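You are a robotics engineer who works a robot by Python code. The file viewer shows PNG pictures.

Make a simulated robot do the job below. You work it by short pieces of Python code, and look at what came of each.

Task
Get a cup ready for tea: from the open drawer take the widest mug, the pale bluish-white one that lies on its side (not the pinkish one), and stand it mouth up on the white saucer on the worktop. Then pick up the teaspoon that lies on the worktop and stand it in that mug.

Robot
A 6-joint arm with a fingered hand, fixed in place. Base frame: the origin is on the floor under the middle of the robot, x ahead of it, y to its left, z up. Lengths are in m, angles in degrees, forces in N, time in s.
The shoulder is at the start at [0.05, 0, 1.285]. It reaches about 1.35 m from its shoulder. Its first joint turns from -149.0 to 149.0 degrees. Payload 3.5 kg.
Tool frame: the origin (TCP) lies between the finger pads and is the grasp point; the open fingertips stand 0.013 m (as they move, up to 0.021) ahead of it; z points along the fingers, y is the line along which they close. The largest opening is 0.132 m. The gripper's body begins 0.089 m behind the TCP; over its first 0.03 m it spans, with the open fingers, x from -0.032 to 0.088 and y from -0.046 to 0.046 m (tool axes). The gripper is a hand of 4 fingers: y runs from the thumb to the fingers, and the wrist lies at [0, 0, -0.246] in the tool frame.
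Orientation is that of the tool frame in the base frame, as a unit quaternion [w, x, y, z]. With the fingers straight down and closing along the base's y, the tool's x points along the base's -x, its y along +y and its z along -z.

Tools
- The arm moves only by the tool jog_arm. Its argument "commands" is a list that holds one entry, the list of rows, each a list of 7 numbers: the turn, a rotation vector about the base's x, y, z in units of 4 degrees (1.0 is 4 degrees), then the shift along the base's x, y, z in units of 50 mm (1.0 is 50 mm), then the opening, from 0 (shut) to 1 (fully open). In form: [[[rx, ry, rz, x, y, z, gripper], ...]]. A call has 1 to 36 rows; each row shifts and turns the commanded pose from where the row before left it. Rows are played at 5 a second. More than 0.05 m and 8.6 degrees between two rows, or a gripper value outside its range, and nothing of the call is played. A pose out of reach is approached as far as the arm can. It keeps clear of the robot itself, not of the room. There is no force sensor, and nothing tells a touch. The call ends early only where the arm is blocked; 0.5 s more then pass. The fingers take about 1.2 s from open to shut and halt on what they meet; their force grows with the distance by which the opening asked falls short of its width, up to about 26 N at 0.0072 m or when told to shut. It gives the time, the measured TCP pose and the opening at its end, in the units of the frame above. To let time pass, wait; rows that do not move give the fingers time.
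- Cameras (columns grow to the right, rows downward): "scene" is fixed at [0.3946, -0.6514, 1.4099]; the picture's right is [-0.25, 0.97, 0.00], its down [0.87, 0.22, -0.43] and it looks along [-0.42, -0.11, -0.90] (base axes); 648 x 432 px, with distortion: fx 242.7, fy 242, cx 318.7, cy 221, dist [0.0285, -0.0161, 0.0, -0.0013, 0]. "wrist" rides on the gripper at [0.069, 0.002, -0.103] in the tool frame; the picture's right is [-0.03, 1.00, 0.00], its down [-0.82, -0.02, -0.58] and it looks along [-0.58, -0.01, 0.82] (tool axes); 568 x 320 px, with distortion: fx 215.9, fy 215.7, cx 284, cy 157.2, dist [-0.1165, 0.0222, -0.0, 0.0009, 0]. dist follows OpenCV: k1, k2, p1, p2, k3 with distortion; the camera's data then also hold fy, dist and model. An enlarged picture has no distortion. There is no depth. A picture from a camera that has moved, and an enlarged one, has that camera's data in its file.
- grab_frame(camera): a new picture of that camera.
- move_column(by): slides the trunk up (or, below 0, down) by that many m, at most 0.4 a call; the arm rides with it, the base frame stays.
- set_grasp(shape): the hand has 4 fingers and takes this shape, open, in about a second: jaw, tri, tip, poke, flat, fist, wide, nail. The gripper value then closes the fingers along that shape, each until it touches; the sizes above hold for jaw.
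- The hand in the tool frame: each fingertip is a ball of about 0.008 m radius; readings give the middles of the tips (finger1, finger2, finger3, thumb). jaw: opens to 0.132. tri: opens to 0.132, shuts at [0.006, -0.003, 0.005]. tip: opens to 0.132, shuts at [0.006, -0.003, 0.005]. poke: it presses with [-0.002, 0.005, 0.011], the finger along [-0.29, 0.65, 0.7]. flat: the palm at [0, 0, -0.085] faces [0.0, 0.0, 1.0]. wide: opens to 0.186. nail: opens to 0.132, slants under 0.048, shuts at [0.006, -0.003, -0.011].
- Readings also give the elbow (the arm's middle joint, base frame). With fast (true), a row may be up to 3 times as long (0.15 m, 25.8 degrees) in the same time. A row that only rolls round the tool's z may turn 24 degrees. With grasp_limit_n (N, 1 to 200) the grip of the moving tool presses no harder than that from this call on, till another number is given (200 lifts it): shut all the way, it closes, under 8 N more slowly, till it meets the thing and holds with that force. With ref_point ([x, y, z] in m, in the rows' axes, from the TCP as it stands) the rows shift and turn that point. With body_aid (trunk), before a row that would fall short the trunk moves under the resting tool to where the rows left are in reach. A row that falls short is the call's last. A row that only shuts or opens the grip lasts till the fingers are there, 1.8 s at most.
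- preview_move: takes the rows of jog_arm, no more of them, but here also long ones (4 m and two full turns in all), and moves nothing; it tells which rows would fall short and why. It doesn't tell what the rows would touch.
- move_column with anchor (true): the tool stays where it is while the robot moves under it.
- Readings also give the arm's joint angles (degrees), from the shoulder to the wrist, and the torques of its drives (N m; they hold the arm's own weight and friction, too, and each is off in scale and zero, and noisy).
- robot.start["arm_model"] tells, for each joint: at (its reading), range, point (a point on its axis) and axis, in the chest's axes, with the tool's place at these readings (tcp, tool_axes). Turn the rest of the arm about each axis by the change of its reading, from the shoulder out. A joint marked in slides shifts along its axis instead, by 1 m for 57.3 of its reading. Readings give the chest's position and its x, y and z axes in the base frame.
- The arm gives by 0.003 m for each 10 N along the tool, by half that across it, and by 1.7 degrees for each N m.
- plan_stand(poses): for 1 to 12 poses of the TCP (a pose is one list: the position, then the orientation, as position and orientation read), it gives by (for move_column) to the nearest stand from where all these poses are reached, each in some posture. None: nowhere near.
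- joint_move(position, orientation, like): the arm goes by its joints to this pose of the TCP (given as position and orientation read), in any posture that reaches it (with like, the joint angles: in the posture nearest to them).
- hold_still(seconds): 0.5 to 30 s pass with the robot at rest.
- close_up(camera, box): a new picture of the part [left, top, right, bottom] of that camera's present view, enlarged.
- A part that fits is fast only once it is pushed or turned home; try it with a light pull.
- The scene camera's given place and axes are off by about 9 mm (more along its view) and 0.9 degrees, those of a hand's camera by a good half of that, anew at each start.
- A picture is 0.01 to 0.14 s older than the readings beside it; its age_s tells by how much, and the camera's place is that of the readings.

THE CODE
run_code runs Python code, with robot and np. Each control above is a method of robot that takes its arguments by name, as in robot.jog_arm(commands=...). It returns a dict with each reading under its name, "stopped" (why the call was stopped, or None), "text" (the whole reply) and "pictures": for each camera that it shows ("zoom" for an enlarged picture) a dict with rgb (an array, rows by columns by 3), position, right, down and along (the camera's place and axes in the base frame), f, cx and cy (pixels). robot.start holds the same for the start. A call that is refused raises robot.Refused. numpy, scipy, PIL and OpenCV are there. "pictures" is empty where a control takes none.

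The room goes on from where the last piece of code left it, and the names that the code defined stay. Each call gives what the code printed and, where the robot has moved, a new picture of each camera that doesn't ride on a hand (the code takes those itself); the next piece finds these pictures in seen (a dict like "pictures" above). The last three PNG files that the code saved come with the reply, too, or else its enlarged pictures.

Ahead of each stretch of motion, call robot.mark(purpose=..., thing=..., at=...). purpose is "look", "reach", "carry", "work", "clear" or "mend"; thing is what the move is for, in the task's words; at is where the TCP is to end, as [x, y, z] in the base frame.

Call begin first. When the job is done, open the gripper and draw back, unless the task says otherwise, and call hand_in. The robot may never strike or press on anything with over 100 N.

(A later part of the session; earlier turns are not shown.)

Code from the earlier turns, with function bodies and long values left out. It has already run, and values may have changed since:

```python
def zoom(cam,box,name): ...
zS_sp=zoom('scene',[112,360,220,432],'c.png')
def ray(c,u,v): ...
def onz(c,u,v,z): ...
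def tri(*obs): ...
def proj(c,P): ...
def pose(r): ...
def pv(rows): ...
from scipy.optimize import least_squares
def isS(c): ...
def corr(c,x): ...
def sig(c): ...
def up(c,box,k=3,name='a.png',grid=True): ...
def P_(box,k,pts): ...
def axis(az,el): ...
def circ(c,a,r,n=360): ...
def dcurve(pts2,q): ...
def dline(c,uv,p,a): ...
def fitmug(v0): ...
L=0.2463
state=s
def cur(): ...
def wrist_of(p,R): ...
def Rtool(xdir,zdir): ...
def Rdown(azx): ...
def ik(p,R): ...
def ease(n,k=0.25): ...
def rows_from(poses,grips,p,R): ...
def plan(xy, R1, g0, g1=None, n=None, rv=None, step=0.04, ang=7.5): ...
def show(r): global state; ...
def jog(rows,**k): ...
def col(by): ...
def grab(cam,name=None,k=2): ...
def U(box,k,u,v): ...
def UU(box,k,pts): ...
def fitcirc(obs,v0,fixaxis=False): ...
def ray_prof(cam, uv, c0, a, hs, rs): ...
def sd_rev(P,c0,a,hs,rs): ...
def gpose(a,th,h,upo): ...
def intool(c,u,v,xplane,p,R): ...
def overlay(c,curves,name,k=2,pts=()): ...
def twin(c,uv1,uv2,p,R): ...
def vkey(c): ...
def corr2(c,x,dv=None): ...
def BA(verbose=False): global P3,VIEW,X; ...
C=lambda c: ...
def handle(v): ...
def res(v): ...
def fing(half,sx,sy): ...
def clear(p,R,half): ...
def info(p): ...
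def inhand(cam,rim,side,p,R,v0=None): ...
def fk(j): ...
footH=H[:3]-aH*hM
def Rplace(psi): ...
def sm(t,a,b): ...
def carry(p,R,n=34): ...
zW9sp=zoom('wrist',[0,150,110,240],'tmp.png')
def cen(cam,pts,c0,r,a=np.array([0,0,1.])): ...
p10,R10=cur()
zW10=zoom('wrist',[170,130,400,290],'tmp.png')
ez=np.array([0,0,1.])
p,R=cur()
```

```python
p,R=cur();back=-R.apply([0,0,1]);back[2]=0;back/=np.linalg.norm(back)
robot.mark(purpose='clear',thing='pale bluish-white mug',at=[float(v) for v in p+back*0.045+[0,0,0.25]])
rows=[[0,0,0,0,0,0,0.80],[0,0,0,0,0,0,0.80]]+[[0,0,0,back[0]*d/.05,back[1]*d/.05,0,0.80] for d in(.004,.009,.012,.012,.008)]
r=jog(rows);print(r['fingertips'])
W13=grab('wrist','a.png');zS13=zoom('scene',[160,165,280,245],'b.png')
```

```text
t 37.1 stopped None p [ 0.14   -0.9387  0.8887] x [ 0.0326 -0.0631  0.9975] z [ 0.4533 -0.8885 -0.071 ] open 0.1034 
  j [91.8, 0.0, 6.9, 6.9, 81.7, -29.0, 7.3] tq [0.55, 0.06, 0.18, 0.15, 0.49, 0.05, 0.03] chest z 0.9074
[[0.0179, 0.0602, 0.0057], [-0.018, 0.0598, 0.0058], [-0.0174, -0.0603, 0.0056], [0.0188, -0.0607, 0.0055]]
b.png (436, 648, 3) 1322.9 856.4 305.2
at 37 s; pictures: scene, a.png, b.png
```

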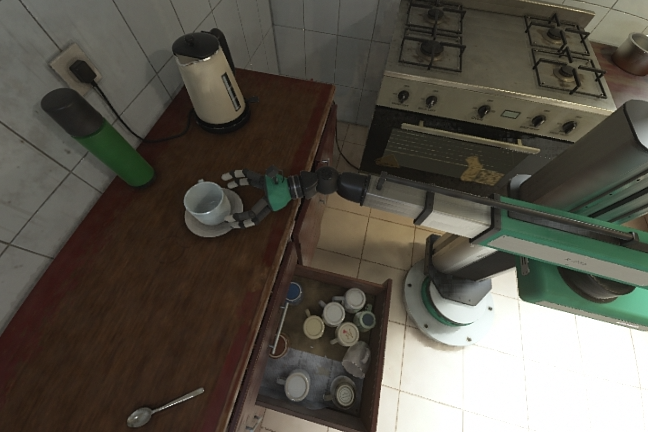

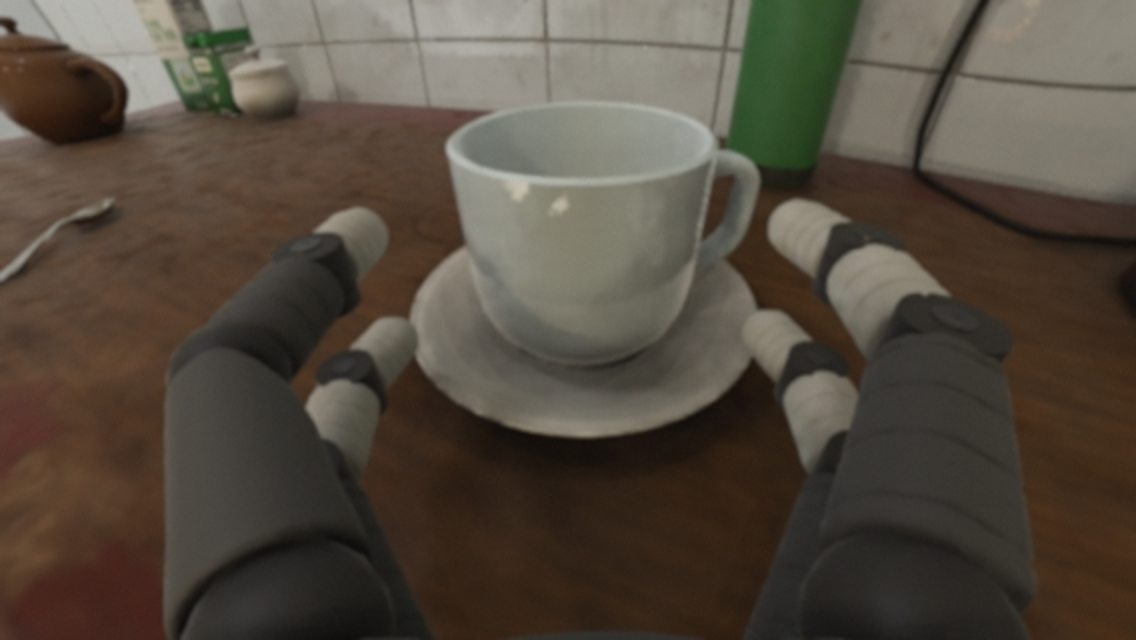

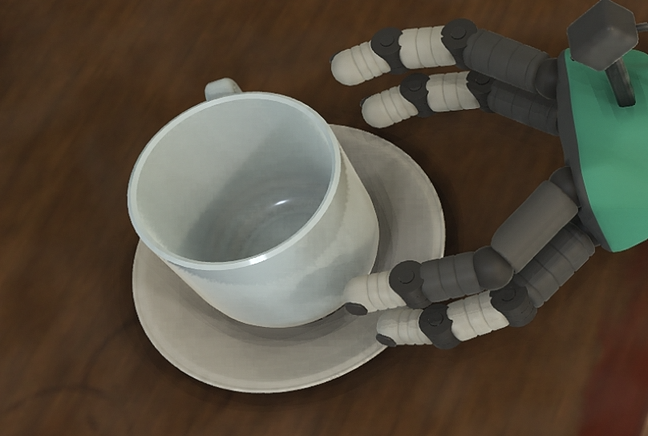

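```python
zW13sp=zoom('wrist',[0,90,80,150],'a.png');zW13m=zoom('wrist',[195,40,395,230],'tmp.png')
col(0.235)
robot.mark(purpose='reach',thing='teaspoon',at=[0.54,-0.857,0.835])
r=robot.set_grasp(shape='nail');show(r);print(r['fingertips'],r['shape'])
W14=grab('wrist','b.png');zS14=zoom('scene',[60,70,300,230],'c.png')
overlay(zW13sp,[],'a.png')
```

```text
a.png (319, 568, 3) 963.0 1543.8 355.1
tmp.png (319, 568, 3) 341.9 264.8 198.5
t 40.2 stopped None p [ 0.1388 -0.9393  1.1235] x [ 0.0287 -0.064   0.9975] z [ 0.4513 -0.8896 -0.0701] open 0.1034 
  j [91.8, 0.0, 6.9, 6.9, 81.8, -29.0, 7.4] tq [0.05, 0.04, -0.21, -0.19, 0.59, 0.19, -0.04] chest z 1.1412
t 41.1 stopped None p [ 0.1388 -0.9393  1.1236] x [ 0.0287 -0.064   0.9975] z [ 0.4513 -0.8896 -0.0701] open 0.1289 
  j [91.8, 0.0, 6.9, 6.9, 81.8, -29.0, 7.4] tq [0.04, 0.02, -0.09, 0.25, 0.51, 0.12, -0.01] chest z 1.1412
[[0.0181, 0.0741, 0.0058], [-0.0181, 0.0735, 0.0049], [-0.0184, -0.0736, 0.0054], [0.0191, -0.073, 0.0053]] nail
c.png (436, 648, 3) 662.4 698.0 410.6
at 41 s; pictures: scene, b.png, c.png, a.png
```

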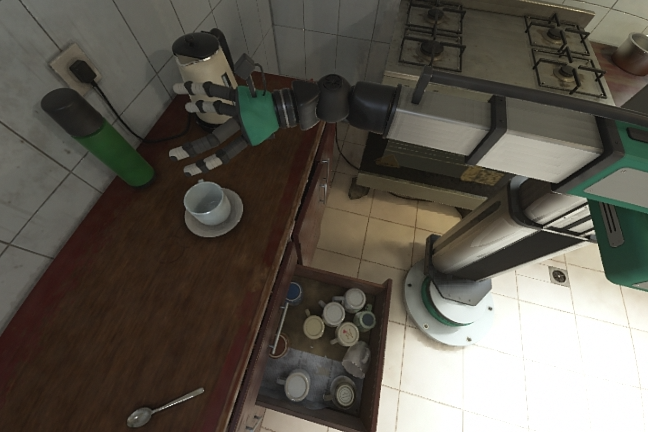

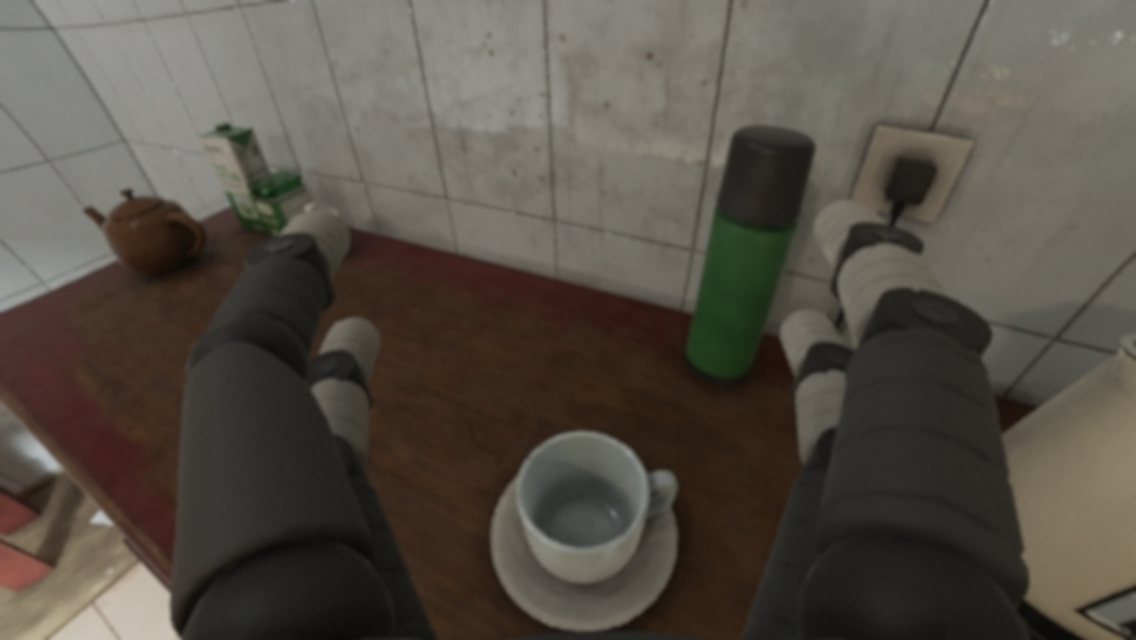

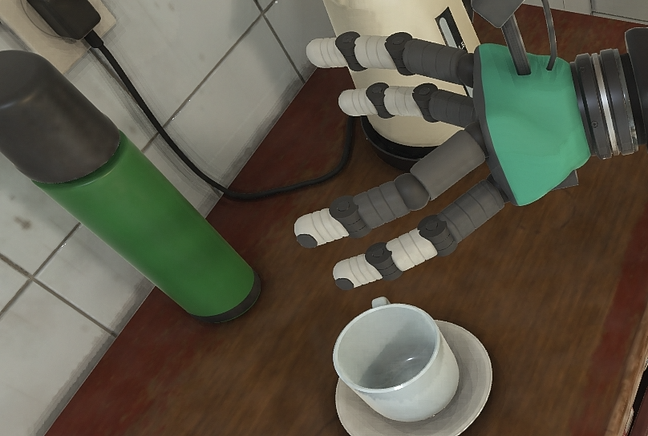

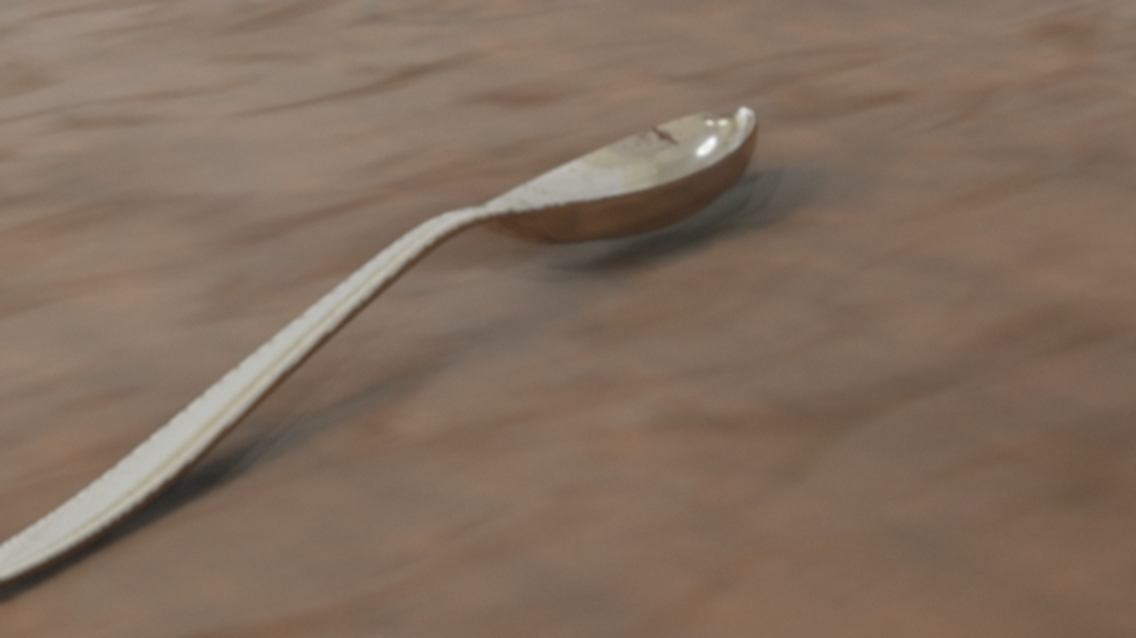

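```python
zW14m=zoom('wrist',[235,205,350,320],'tmp.png')
E=P3['sp_end'];N=P3['sp_neck'];T=P3['sp_tip'];u=(T-E);u[2]=0;u/=np.linalg.norm(u);nrm=np.cross(ez,u);print(np.degrees(np.arctan2(u[1],u[0])),(N-E)@u,(N-E)@nrm,(T-E)@u)
def onplane(c,uv,off=0):
    o,d=ray(C(c),*uv);P=o+d*((E-o)@nrm+off)/(d@nrm);return round((P-E)@u,4),round(P[2],4)
print([onplane(zW13sp,U((0,0),2,*q)) for q in[(0,562),(80,510),(160,450),(240,384),(320,315),(400,248),(445,220),(480,211),(745,109),(600,240)]])
print([onplane(zW9sp,U((0,0),2,*q)) for q in[(195,560),(250,525),(300,468),(350,402),(400,333),(450,262),(480,227),(503,209)]])
for a,b in[((520,177),(530,202)),((460,202),(469,226)),((400,231),(408,251)),((330,266),(335,280)),((270,294),(274,305))]:
    A=onz(C(zS_sp),*a,.837);B=onz(C(zS_sp),*b,.837);print('s %.3f w %.4f mid %.4f'%(((A+B)/2-E)@u,abs((A-B)@nrm),((A+B)/2-E)@nrm))
azs=np.degrees(np.arctan2(u[1],u[0]));RS=Rdown(azs)
pS=E+u*(0.035-0.018);print(pS,ik(np.r_[pS[:2],0.896],RS))
def jpath(xy,R1,n,prof=((0,1),(0,1),(0,1)),tp=(0,1),ctrl=None):
    p,R=cur();j0=ik(p,R);wz=j0[5];j1=ik(np.r_[xy[:2],wz+L*R1.apply(ez)[2]],R1);ps=[];last=j0[:2]
    for t in np.arange(1,n+1)/n:
        j=j0[2:5]+(j1[2:5]-j0[2:5])*np.array([sm(t,*a) for a in prof]);w=sm(t,*tp)
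        c=(p[:2]+xy[:2])/2 if ctrl is None else np.array(ctrl);q=(1-w)**2*p[:2]+2*w*(1-w)*c+w*w*np.array(xy[:2])
        last=least_squares(lambda v:fk(np.r_[v,j,wz])[0][:2]-q,last).x;ps.append(fk(np.r_[last,j,wz]))
    return ps
ps=jpath(pS,RS,22);g=[1+(0.17-1)*sm(t,0,.8) for t in np.arange(1,23)/22];rows=rows_from(ps,g,*cur())
for (q,Q),rw in list(zip(ps,rows))[1::2]: print(q,ik(q,Q)[:5],'row %.1f deg %.3f'%(np.linalg.norm(rw[:3])*4,np.linalg.norm(rw[3:6])*.05))
pv(rows)
```

```text
tmp.png (319, 568, 3) 537.0 261.1 -119.9
-53.187366570432864 0.09262232840494851 -0.0012061615117988887 0.14275057233869717
[(np.float64(0.0097), np.float64(0.833)), (np.float64(0.0204), np.float64(0.8339)), (np.float64(0.0327), np.float64(0.8356)), (np.float64(0.0464), np.float64(0.8381)), (np.float64(0.0614), np.float64(0.841)), (np.float64(0.0773), np.float64(0.8439)), (np.float64(0.0857), np.float64(0.8446)), (np.float64(0.091), np.float64(0.8437)), (np.float64(0.1416), np.float64(0.8401)), (np.float64(0.103), np.float64(0.8332))]
[(np.float64(0.0006), np.float64(0.8351)), (np.float64(0.0103), np.float64(0.8323)), (np.float64(0.0236), np.float64(0.8334)), (np.float64(0.0392), np.float64(0.836)), (np.float64(0.0566), np.float64(0.8392)), (np.float64(0.0757), np.float64(0.8431)), (np.float64(0.0865), np.float64(0.8442)), (np.float64(0.0935), np.float64(0.8435))]
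s 0.008 w 0.0082 mid -0.0001
s 0.027 w 0.0077 mid -0.0008
s 0.047 w 0.0065 mid -0.0009
s 0.069 w 0.0044 mid -0.0009
s 0.088 w 0.0035 mid -0.0011
[ 0.54   -0.8572  0.8352] [ 60.315   0.987   0.    -90.     82.872   1.142]
[ 0.1481 -0.9374  1.1189] [ 91.601   0.722  79.8   -30.462   9.217] row 1.4 deg 0.008
[ 0.1738 -0.9321  1.104 ] [ 90.715   0.727  74.582 -34.355  14.033] row 3.1 deg 0.017
[ 0.2121 -0.9243  1.0784] [ 89.094   0.739  66.787 -40.171  21.229] row 4.6 deg 0.025
[ 0.2594 -0.9146  1.0427] [ 86.529   0.759  57.149 -47.361  30.124] row 5.9 deg 0.031
[ 0.3121 -0.9038  1.0012] [ 82.886   0.789  46.407 -55.376  40.039] row 6.7 deg 0.035
[ 0.3667 -0.8926  0.9608] [ 78.289   0.829  35.296 -63.666  50.294] row 6.9 deg 0.034
[ 0.4194 -0.8818  0.9283] [ 73.183   0.873  24.554 -71.681  60.209] row 6.6 deg 0.030
[ 0.4668 -0.8722  0.9075] [ 68.226   0.916  14.916 -78.871  69.104] row 5.9 deg 0.025
[ 0.5051 -0.8643  0.8976] [ 64.091   0.953   7.121 -84.687  76.3  ] row 4.6 deg 0.019
[ 0.5307 -0.8591  0.8949] [ 61.319   0.978   1.903 -88.58   81.116] row 2.9 deg 0.011
[ 0.54   -0.8572  0.8947] [ 60.315   0.987  -0.    -90.     82.872] row 0.6 deg 0.002
every row is in reach
at 41 s; pictures: scene, tmp.png
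```

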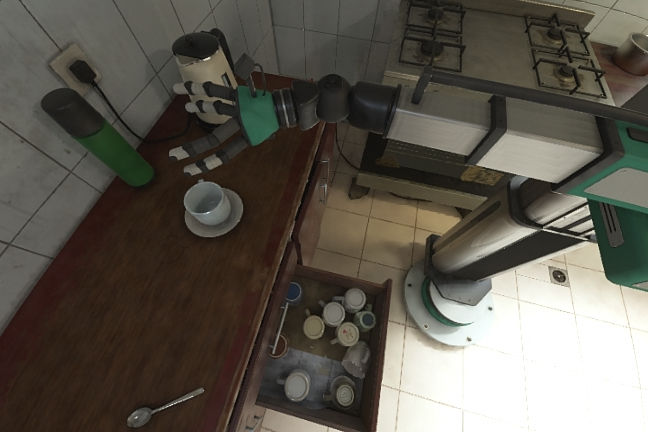

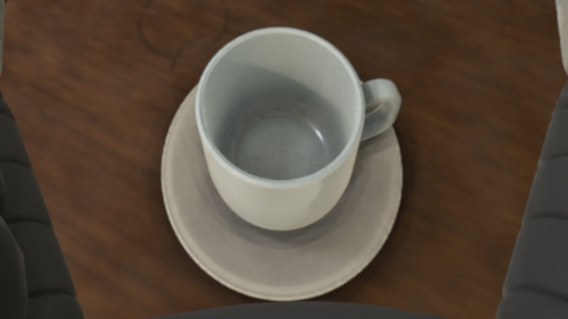

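```python
robot.mark(purpose='reach',thing='teaspoon',at=[float(pS[0]),float(pS[1]),0.833])
g=[1+(0.15-1)*sm(t,0,.7) for t in np.arange(1,23)/22];rows=rows_from(ps,g,*cur())
r=jog(rows);print(r['fingertips'])
W15=grab('wrist','a.png');zS15=zoom('scene',[100,330,250,430],'b.png');zW15=zoom('wrist',[190,20,380,200],'c.png')
```

```text
t 45.1 stopped None p [ 0.4214 -0.8832  0.9287] x [ 0.5575 -0.6903  0.4612] z [ 0.4736 -0.1918 -0.8596] open 0.0191 
  j [73.0, 0.0, 11.3, 11.3, 24.9, -71.3, 60.3] tq [0.22, 0.04, -0.19, -0.01, 0.45, 0.35, -0.03] chest z 1.1412
[[0.0175, 0.0174, -0.0119], [-0.0181, 0.0178, -0.0116], [-0.0173, -0.0178, -0.0133], [0.0177, -0.018, -0.0112]]
b.png (436, 648, 3) 1056.4 942.1 -468.9
c.png (319, 568, 3) 359.1 282.5 245.7
at 45 s; pictures: scene, a.png, b.png, c.png
```

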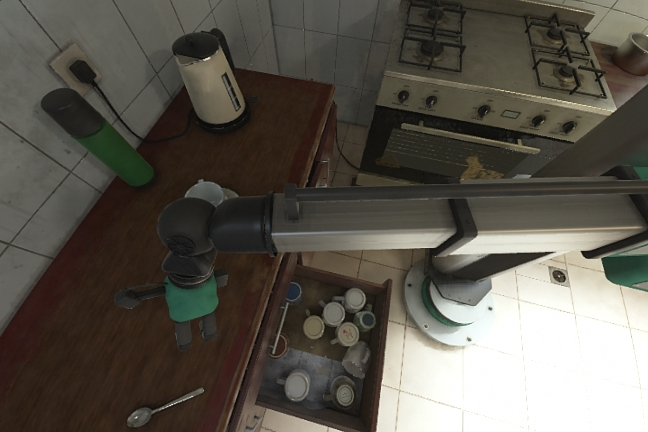

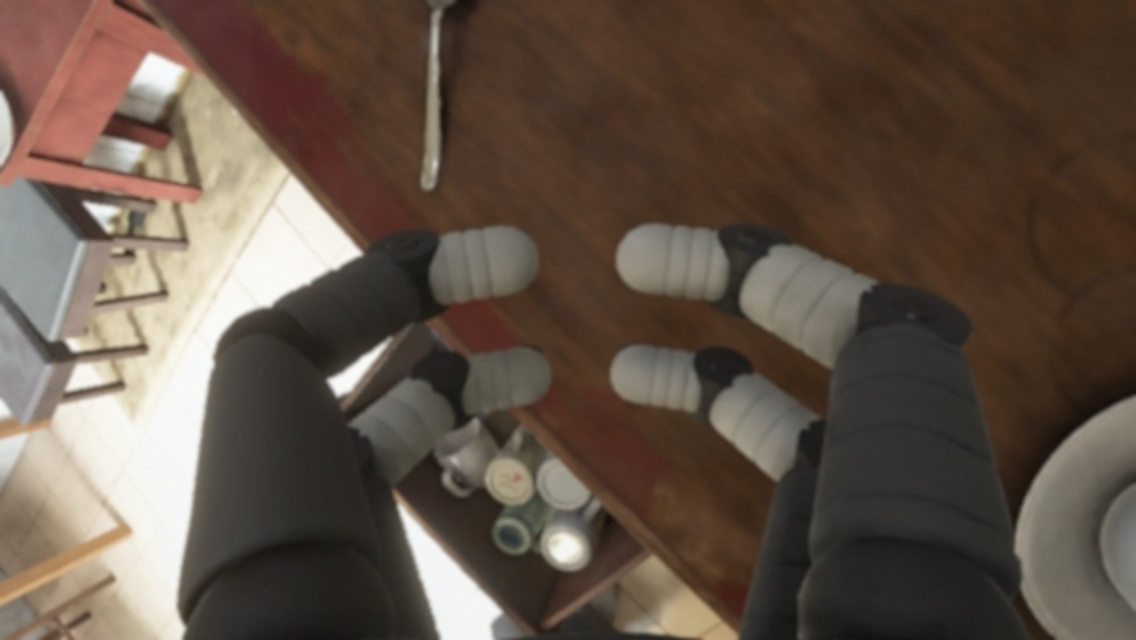

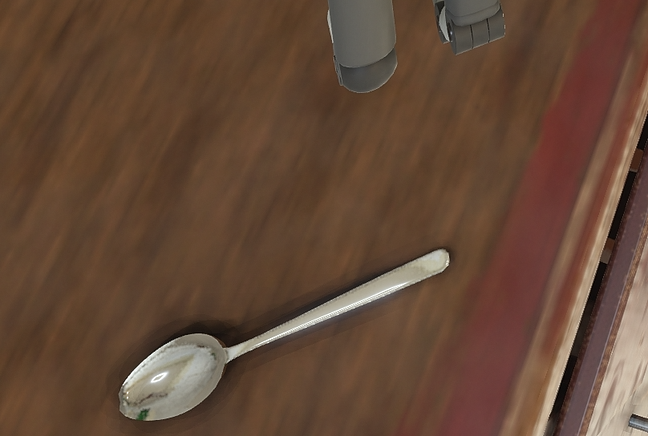

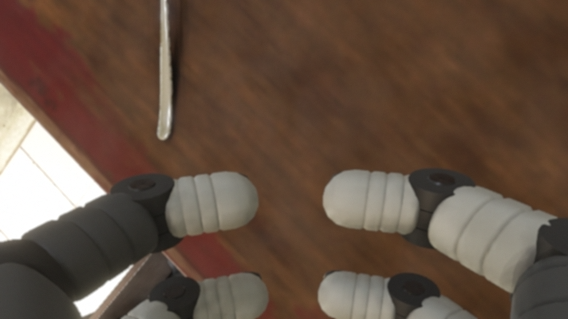

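```python
print(r['text']);print(np.array(rows)[11:17])
```

```text
time_s: 45.1
position: [0.4214, -0.8832, 0.9287]
orientation: [-0.008, 0.883, -0.389, 0.265]
opening: 0.0191
shape: nail
fingertips: [[0.0175, 0.0174, -0.0119], [-0.0181, 0.0178, -0.0116], [-0.0173, -0.0178, -0.0133], [0.0177, -0.018, -0.0112]]
joint angles: [73.0, 0.0, 11.3, 11.3, 24.9, -71.3, 60.3]
joint torques: [0.22, 0.04, -0.19, -0.01, 0.45, 0.35, -0.03]
elbow: [0.2761, -0.7388, 1.1427]
out of reach, approached as far as the arm can: row 15 (row 15: the arm can't take that pose from this posture; short by 0.025 m and 6.0 degrees)
joints allow a turn about the tool's z of: [110.0, -230.0]
trunk travel left (down, up): [-0.806, 0.164]
chest position: [-0.0002, -0.0009, 1.1412]
chest axes: [[1.0, 0.0, 0.0], [0.0, 1.0, 0.0], [0.0, 0.0, 1.0]]
[[ 1.3435  1.0401  0.3493  0.5456  0.1117 -0.3921  0.256 ]
 [ 1.2493  1.1557  0.2108  0.5366  0.1098 -0.3515  0.2055]
 [ 1.1067  1.2375  0.0771  0.5185  0.1061 -0.2987  0.1698]
 [ 0.9305  1.2744 -0.0416  0.4914  0.1006 -0.2389  0.1517]
 [ 0.7389  1.2595 -0.1367  0.4552  0.0932 -0.1781  0.15  ]
 [ 0.5504  1.1902 -0.2019  0.41    0.0839 -0.1219  0.15  ]]
at 45 s; pictures: none, as the robot has not moved
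```

```python
zW15sp=zoom('wrist',[170,0,270,110],'tmp.png');p15,R15=cur()
pS=E+u*0.028-nrm*0.0007
robot.mark(purpose='reach',thing='teaspoon',at=[float(pS[0]),float(pS[1]),0.833])
rows,ps=plan(pS,RS,0.15,ang=5,step=0.022);print(len(rows));pv(rows)
r=jog(rows);print(r['fingertips'],[l for l in r['text'].split('\n') if 'reach' in l])
W16=grab('wrist','a.png');zS16=zoom('scene',[100,330,250,430],'b.png');zW16=zoom('wrist',[200,10,380,200],'tmp2.png')
overlay(zW16,[(np.array([E,N]),'red')],'c.png')
```

```text
tmp.png (319, 568, 3) 545.8 461.2 439.2
8
would fall short: row 3, 6, 8 (row 3: the arm can't take that pose from this posture; short by 0.021 m and 5.0 degrees; no clear posture reaches the last pose from here; with body_aid the robot looks for a place from which the rows are in reach)
t 45.8 stopped None p [ 0.4378 -0.8788  0.9204] x [ 0.5774 -0.7119  0.3997] z [ 0.4172 -0.1635 -0.894 ] open 0.0194 
  j [71.3, 0.0, 11.7, 11.6, 21.0, -73.3, 63.8] tq [0.64, 0.05, -0.51, -0.69, 0.27, 0.21, 0.02] chest z 1.1412
[[0.0179, 0.0183, -0.0106], [-0.0182, 0.0182, -0.0114], [-0.0179, -0.0181, -0.0111], [0.0177, -0.018, -0.0112]] ["out of reach, approached as far as the arm can: row 2 (row 2: the arm can't take that pose from this posture; short by 0.011 m and 2.0 degrees)"]
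b.png (436, 648, 3) 1056.4 942.1 -468.9
tmp2.png (319, 568, 3) 338.5 273.8 249.9
at 46 s; pictures: scene, b.png, tmp2.png, c.png
```

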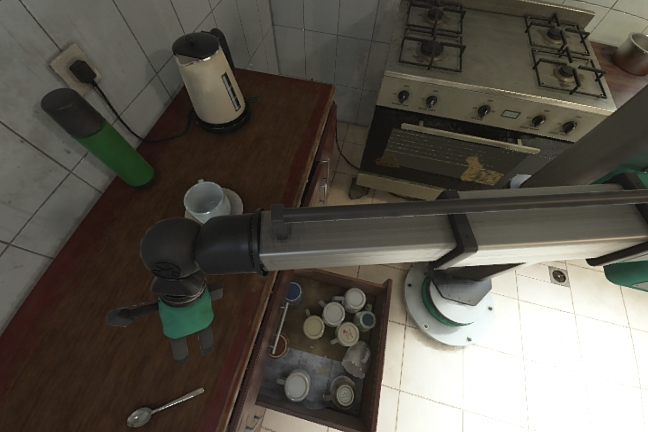

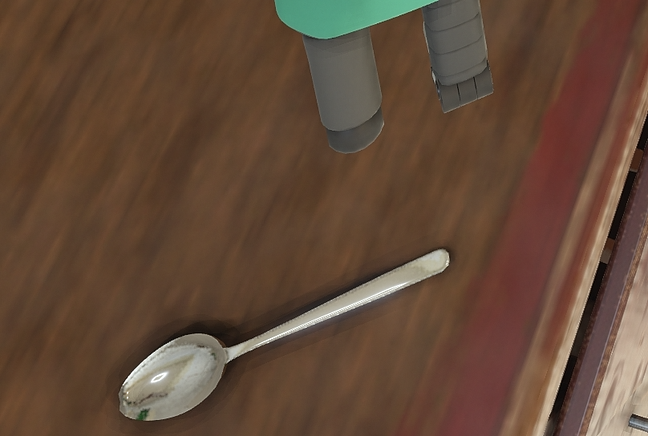

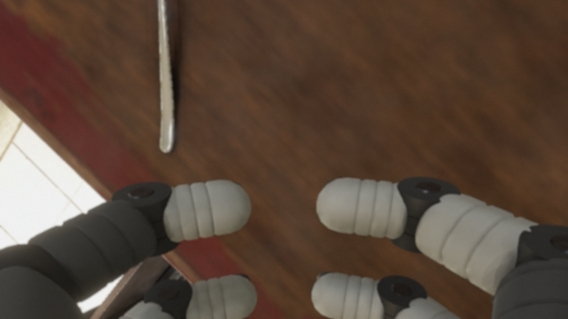

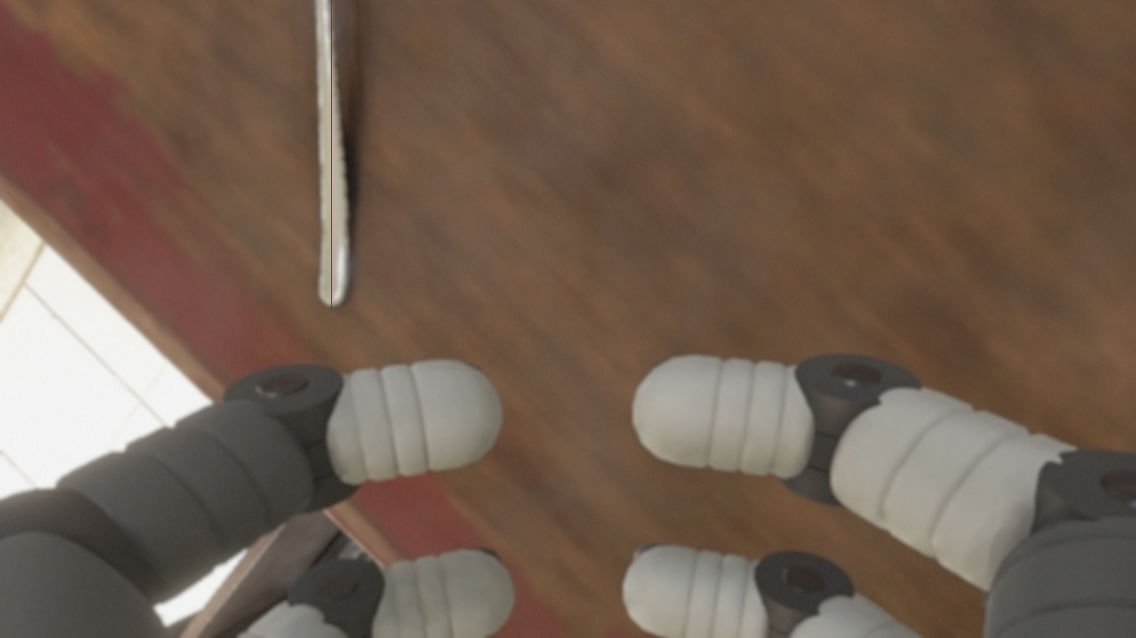

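```python
def pvt(rows):
    try: return robot.preview_move(commands=[rows])['text'].split('\n')[0]
    except robot.Refused as e: return 'REF '+str(e)
p,R=cur();print(wrist_of(p,R),state['chest position'])
for n in(6,8,10,14):
    rows,ps=plan(pS,RS,0.15,n=n);out=[]
    for dz in(-.003,-.002,-.001,0,.001,.002,.003):
        rr=[list(x) for x in rows];rr[0][5]+=dz/.05;t=pvt(rr);out.append('ok' if t.startswith('every') else t[18:t.index('(')])
    print(n,out)
```

```text
[ 0.335  -0.8385  1.1406] [0.0001, -0.001, 1.1412]
6 ['row 1 ', 'row 3 ', 'row 5 ', 'row 5 ', 'ok', 'ok', 'row 1 ']
8 ['row 1 ', 'row 3 ', 'row 5 ', 'ok', 'ok', 'ok', 'row 1 ']
10 ['row 1 ', 'row 3 ', 'row 5, 8 ', 'ok', 'ok', 'ok', 'ok']
14 ['row 1 ', 'row 3, 13 ', 'row 5, 12 ', 'ok', 'ok', 'ok', 'ok']
at 46 s; pictures: scene
```

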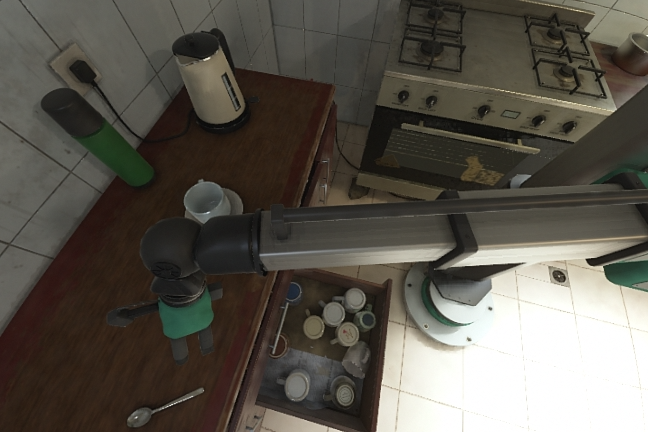

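```python
def centred(rows):
    A=np.array(rows);wgt=np.linalg.norm(A[:,:3],axis=1);wgt=wgt/wgt.sum() if wgt.sum()>1e-6 else np.ones(len(A))/len(A)
    def mk(a,b):
        B=A.copy();B[0,5]+=a/.05;B[:,5]+=wgt*(b-a)/.05;return B.tolist()
    G=np.arange(-3,3.1,1)*1e-3;ok=np.array([[pvt(mk(a,b)).startswith('every') for b in G] for a in G])
    print(ok.astype(int))
    if not ok.any(): return None
    I=np.argwhere(ok);a,b=G[I[:,0]].mean(),G[I[:,1]].mean();out=mk(a,b);print('offsets',a,b,pvt(out))
    return out if pvt(out).startswith('every') else None
rows,ps=plan(pS,RS,0.15,n=9);rows=centred(rows)
if rows:
    r=jog(rows);print(r['fingertips'],[l for l in r['text'].split('\n') if 'reach' in l])
    W17=grab('wrist','a.png');zS17=zoom('scene',[100,330,250,430],'b.png');zW17=zoom('wrist',[200,10,380,200],'tmp2.png')
    overlay(zW17,[(np.array([E,N]),'red')],'c.png')
```

```text
[[0 0 0 0 0 0 0]
 [0 0 0 0 1 1 1]
 [0 0 0 0 1 1 1]
 [0 0 0 1 1 1 1]
 [0 0 0 1 1 1 1]
 [0 0 0 1 1 1 1]
 [0 0 0 1 1 1 0]]
offsets 0.0005714285714285715 0.0015714285714285715 every row is in reach
t 48.1 stopped None p [ 0.5457 -0.8666  0.896 ] x [ 0.6021 -0.7984  0.0036] z [ 0.     -0.0045 -1.    ] open 0.0194 
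  j [60.2, 0.0, 14.9, 14.8, -0.1, -89.8, 82.8] tq [0.38, 0.06, -0.03, -0.13, 0.09, 0.1, -0.06] chest z 1.1415
[[0.0179, 0.0183, -0.0106], [-0.0182, 0.0182, -0.0114], [-0.0179, -0.0181, -0.0111], [0.0177, -0.018, -0.0112]] []
b.png (436, 648, 3) 1056.4 942.1 -468.9
tmp2.png (319, 568, 3) 338.5 273.8 249.9
at 48 s; pictures: scene, b.png, tmp2.png, c.png
```

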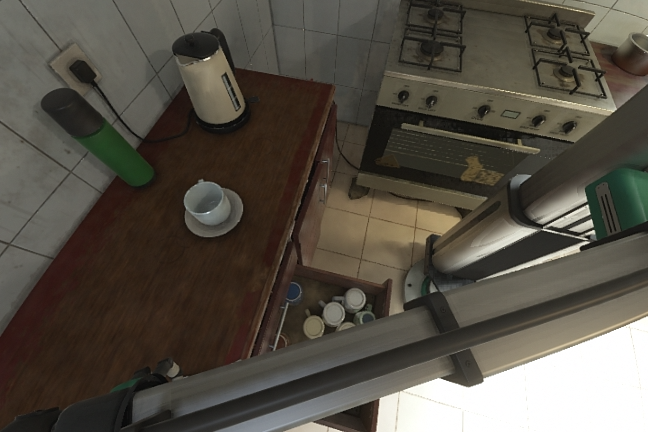

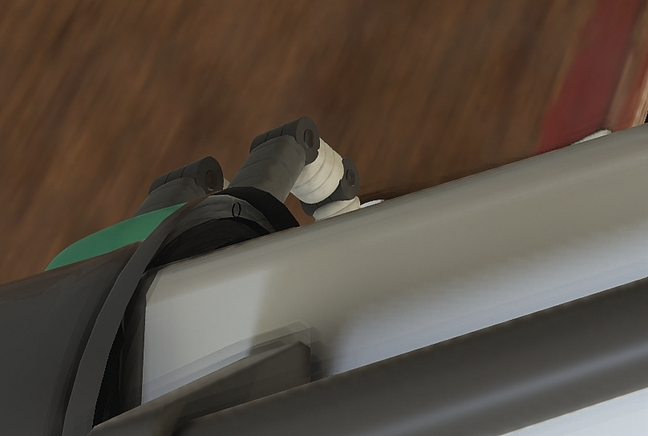

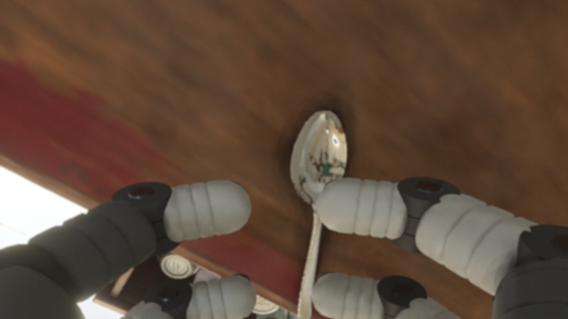

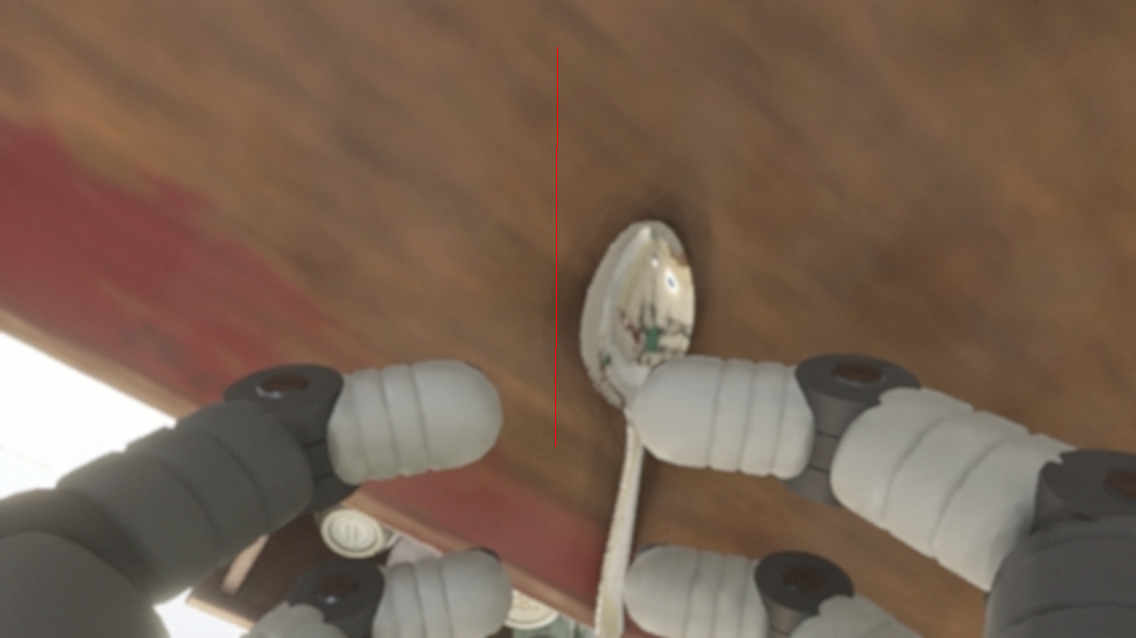

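```python
print(r['text'])
W17b=grab('wrist','a.png');zW17b=zoom('wrist',[215,60,375,290],'tmp.png');zS17b=zoom('scene',[165,335,265,402],'b.png')
overlay(zW17b,[],'c.png',k=3)
```

```text
time_s: 48.1
position: [0.5457, -0.8666, 0.896]
orientation: [0.002, 0.895, -0.446, 0.001]
opening: 0.0194
shape: nail
fingertips: [[0.0179, 0.0183, -0.0106], [-0.0182, 0.0182, -0.0114], [-0.0179, -0.0181, -0.0111], [0.0177, -0.018, -0.0112]]
joint angles: [60.2, 0.0, 14.9, 14.8, -0.1, -89.8, 82.8]
joint torques: [0.38, 0.06, -0.03, -0.13, 0.09, 0.1, -0.06]
elbow: [0.4962, -0.7808, 1.141]
joints allow a turn about the tool's z of: [90.0, -250.0]
trunk travel left (down, up): [-0.806, 0.164]
chest position: [-0.0002, -0.001, 1.1415]
chest axes: [[1.0, 0.0, 0.0], [0.0, 1.0, 0.0001], [0.0, -0.0001, 1.0]]
tmp.png (319, 568, 3) 282.6 268.3 133.1
b.png (436, 648, 3) 1589.9 993.6 -739.4
at 48 s; pictures: tmp.png, b.png, c.png
```

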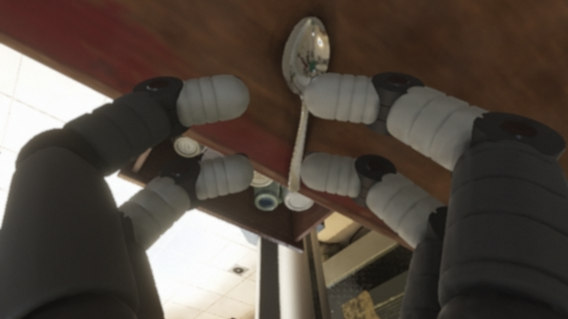

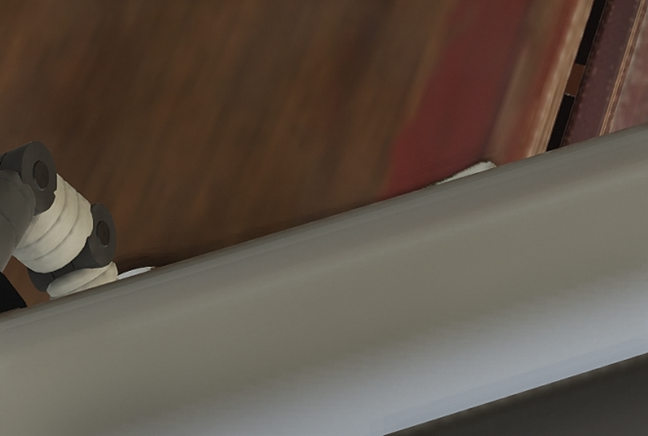

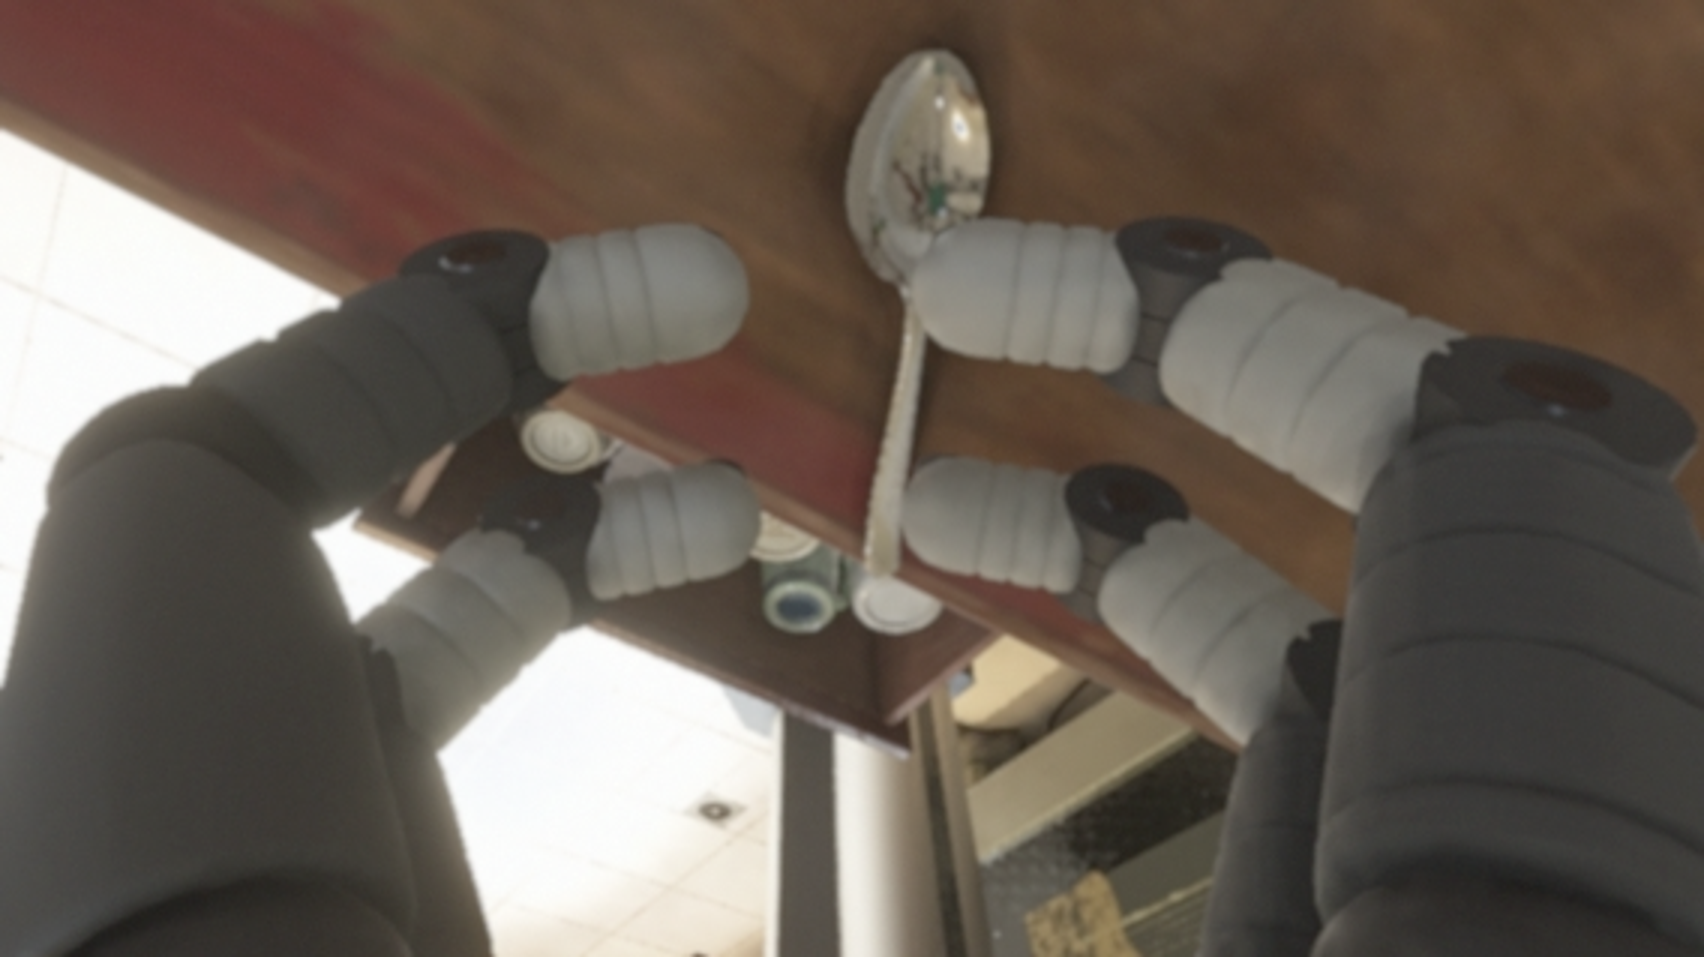

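```python
K=C(zW17b);f3=lambda u,v,z_:onz(K,*U((0,0),3,u,v),z_)
T2=f3(935,50,.839);N2=f3(915,298,.844);E2=f3(878,578,.835)
print('tip',T2,'neck',N2,'end',E2,'len',np.linalg.norm(T2-E2),np.linalg.norm(N2-E2),'old',T,N,E)
print('end by scene',onz(C(zS17b),495,166,.835),tri((C(zS17b),495,166),(K,*U((0,0),3,878,578))))
print('handle',[f3(*a) for a in[(909,360,.8425),(897,440,.838),(884,520,.834)]])
print('outer edge',[f3(u_,v_,.830) for u_,v_ in[(0,128),(330,292),(600,428),(860,560),(1240,750)]])
print('top edge',[f3(u_,v_,.830) for u_,v_ in[(0,100),(330,270),(600,405),(860,535),(1200,712)]])
print('scene edge',[onz(C(zS17b),u_,v_,.83) for u_,v_ in[(520,155),(575,5),(545,150),(592,5)]])
u2=T2-E2;u2[2]=0;u2/=np.linalg.norm(u2);print(np.degrees(np.arctan2(u2[1],u2[0])))
```

```text
tip [ 0.5484 -0.9048  0.839 ] neck [ 0.5215 -0.8664  0.844 ] end [ 0.4696 -0.7903  0.835 ] len 0.13902159585359317 0.09246576504909138 old [ 0.6154 -0.9578  0.8378] [ 0.5844 -0.9184  0.8444] [ 0.5298 -0.8436  0.8352]
end by scene [ 0.464 -0.791  0.835] (array([ 0.4661, -0.79  ,  0.8328]), [0.0024, 0.0024])
handle [array([ 0.5121, -0.8534,  0.8425]), array([ 0.4977, -0.8324,  0.838 ]), array([ 0.4813, -0.8076,  0.834 ])]
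outer edge [array([ 0.6859, -0.7854,  0.83  ]), array([ 0.6217, -0.787 ,  0.83  ]), array([ 0.5553, -0.7881,  0.83  ]), array([ 0.4746, -0.7891,  0.83  ]), array([ 0.3121, -0.7922,  0.83  ])]
top edge [array([ 0.6867, -0.7915,  0.83  ]), array([ 0.6234, -0.7924,  0.83  ]), array([ 0.5586, -0.7943,  0.83  ]), array([ 0.4805, -0.7967,  0.83  ]), array([ 0.3406, -0.7983,  0.83  ])]
scene edge [array([ 0.4597, -0.7856,  0.83  ]), array([ 0.4136, -0.7844,  0.83  ]), array([ 0.4563, -0.7782,  0.83  ]), array([ 0.4122, -0.7788,  0.83  ])]
-55.461359862326546
at 48 s; pictures: none, as the robot has not moved
```

```python
Eo,No,To=E,N,T
u=u2;nrm=np.cross(ez,u);E=N2-u*0.0926;E[2]=.835;E+=nrm*0.0005
azs=np.degrees(np.arctan2(u[1],u[0]));RS=Rdown(azs);pS=E+u*0.030;print(pS)
robot.mark(purpose='reach',thing='teaspoon',at=[float(pS[0]),float(pS[1]),0.828])
rows,ps=plan(pS,RS,0.15,step=0.02);print(len(rows))
t=pvt(rows);print(t)
if t.startswith('every'):
    r=jog(rows);W18=grab('wrist');zW18=zoom('wrist',[215,0,375,230],'tmp.png')
    overlay(zW18,[(np.array([E,N2]),'red')],'a.png',k=3)
```

```text
[ 0.4864 -0.8145  0.835 ]
5
every row is in reach
t 49.5 stopped None p [ 0.4884 -0.8157  0.8941] x [ 0.5695 -0.822  -0.0027] z [-0.0008  0.0027 -1.    ] open 0.0194 
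  j [61.8, 0.0, 12.8, 12.8, 0.1, -90.2, 83.5] tq [0.38, 0.04, -0.62, -0.4, -0.03, -0.06, -0.06] chest z 1.1415
tmp.png (319, 568, 3) 279.4 268.3 221.5
at 50 s; pictures: scene, tmp.png, a.png
```

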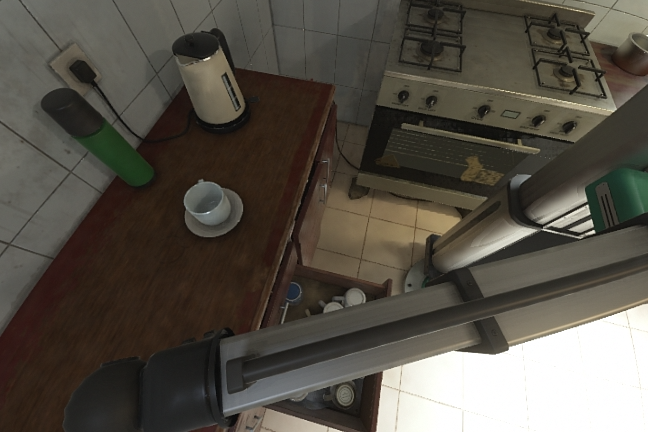

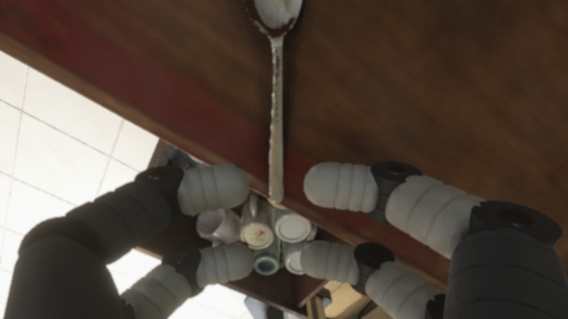

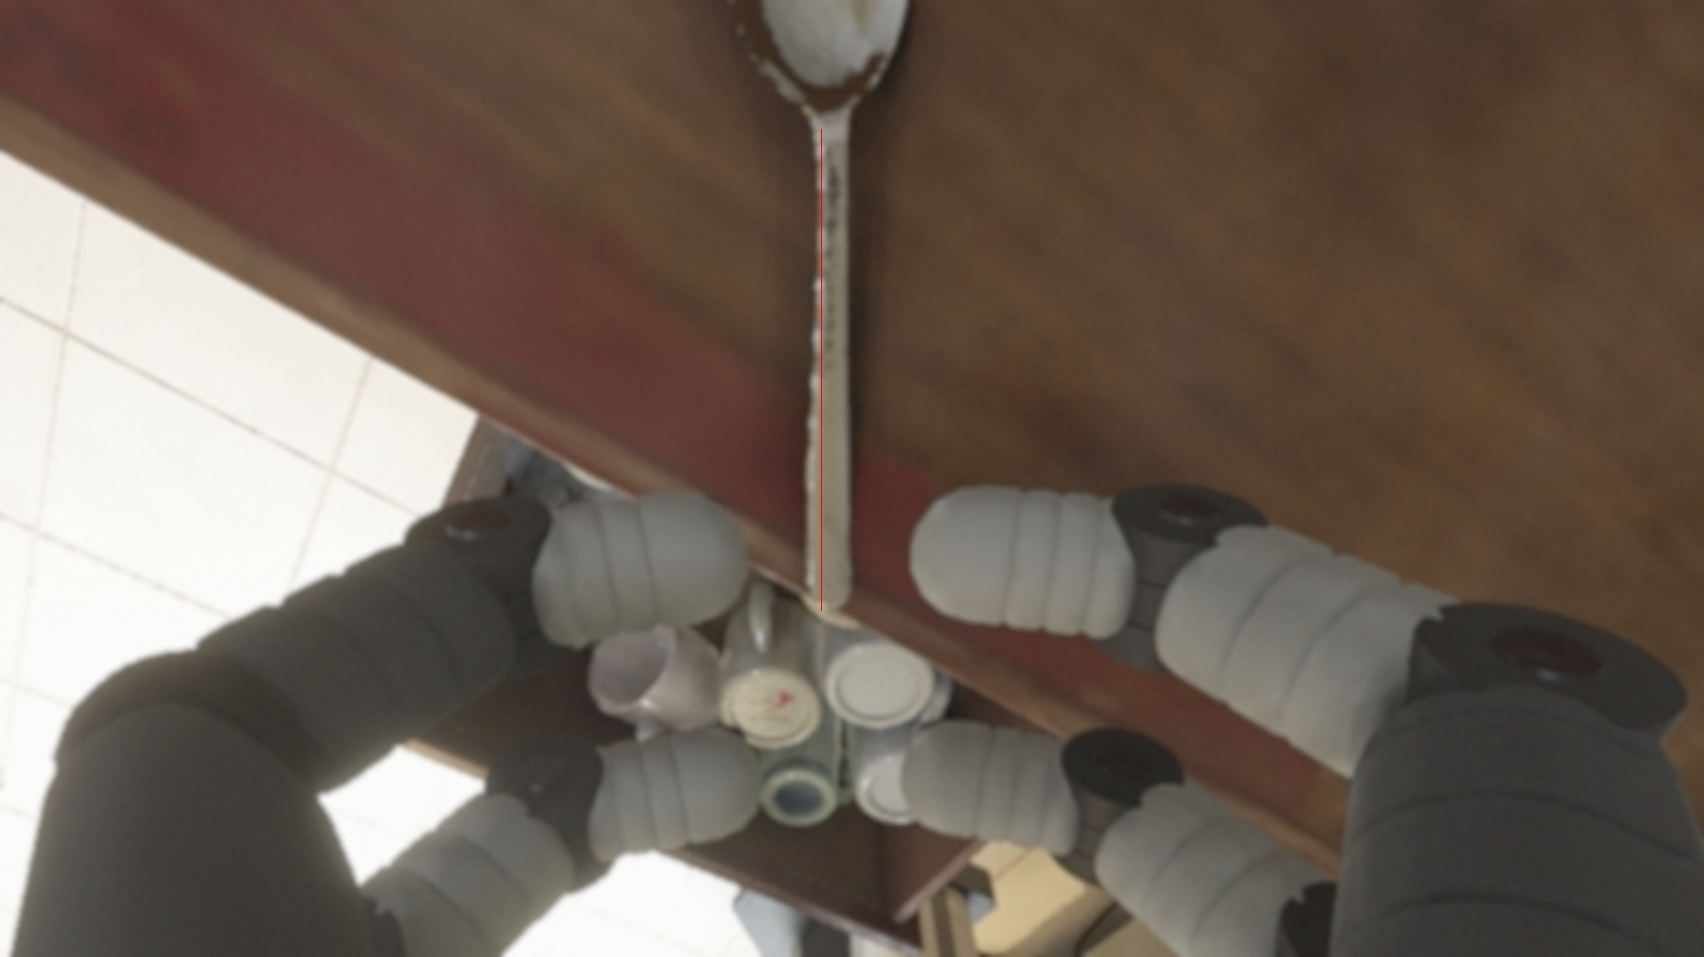

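```python
col(-0.052)
p19,R19=cur();zW19=zoom('wrist',[215,0,375,230],'tmp.png');overlay(zW19,[],'a.png',k=3)
zS19=zoom('scene',[130,310,280,410],'b.png')
```

```text
t 50.5 stopped None p [ 0.4871 -0.8149  0.8421] x [ 0.571  -0.821  -0.0018] z [-0.0018  0.0009 -1.    ] open 0.0194 
  j [61.8, 0.0, 12.8, 12.8, 0.0, -90.2, 83.5] tq [-0.16, 0.04, -0.27, 0.03, -0.01, 0.02, -0.01] chest z 1.0876
tmp.png (319, 568, 3) 279.4 268.3 221.5
b.png (436, 648, 3) 1064.1 814.9 -385.5
at 50 s; pictures: scene, tmp.png, a.png, b.png
```

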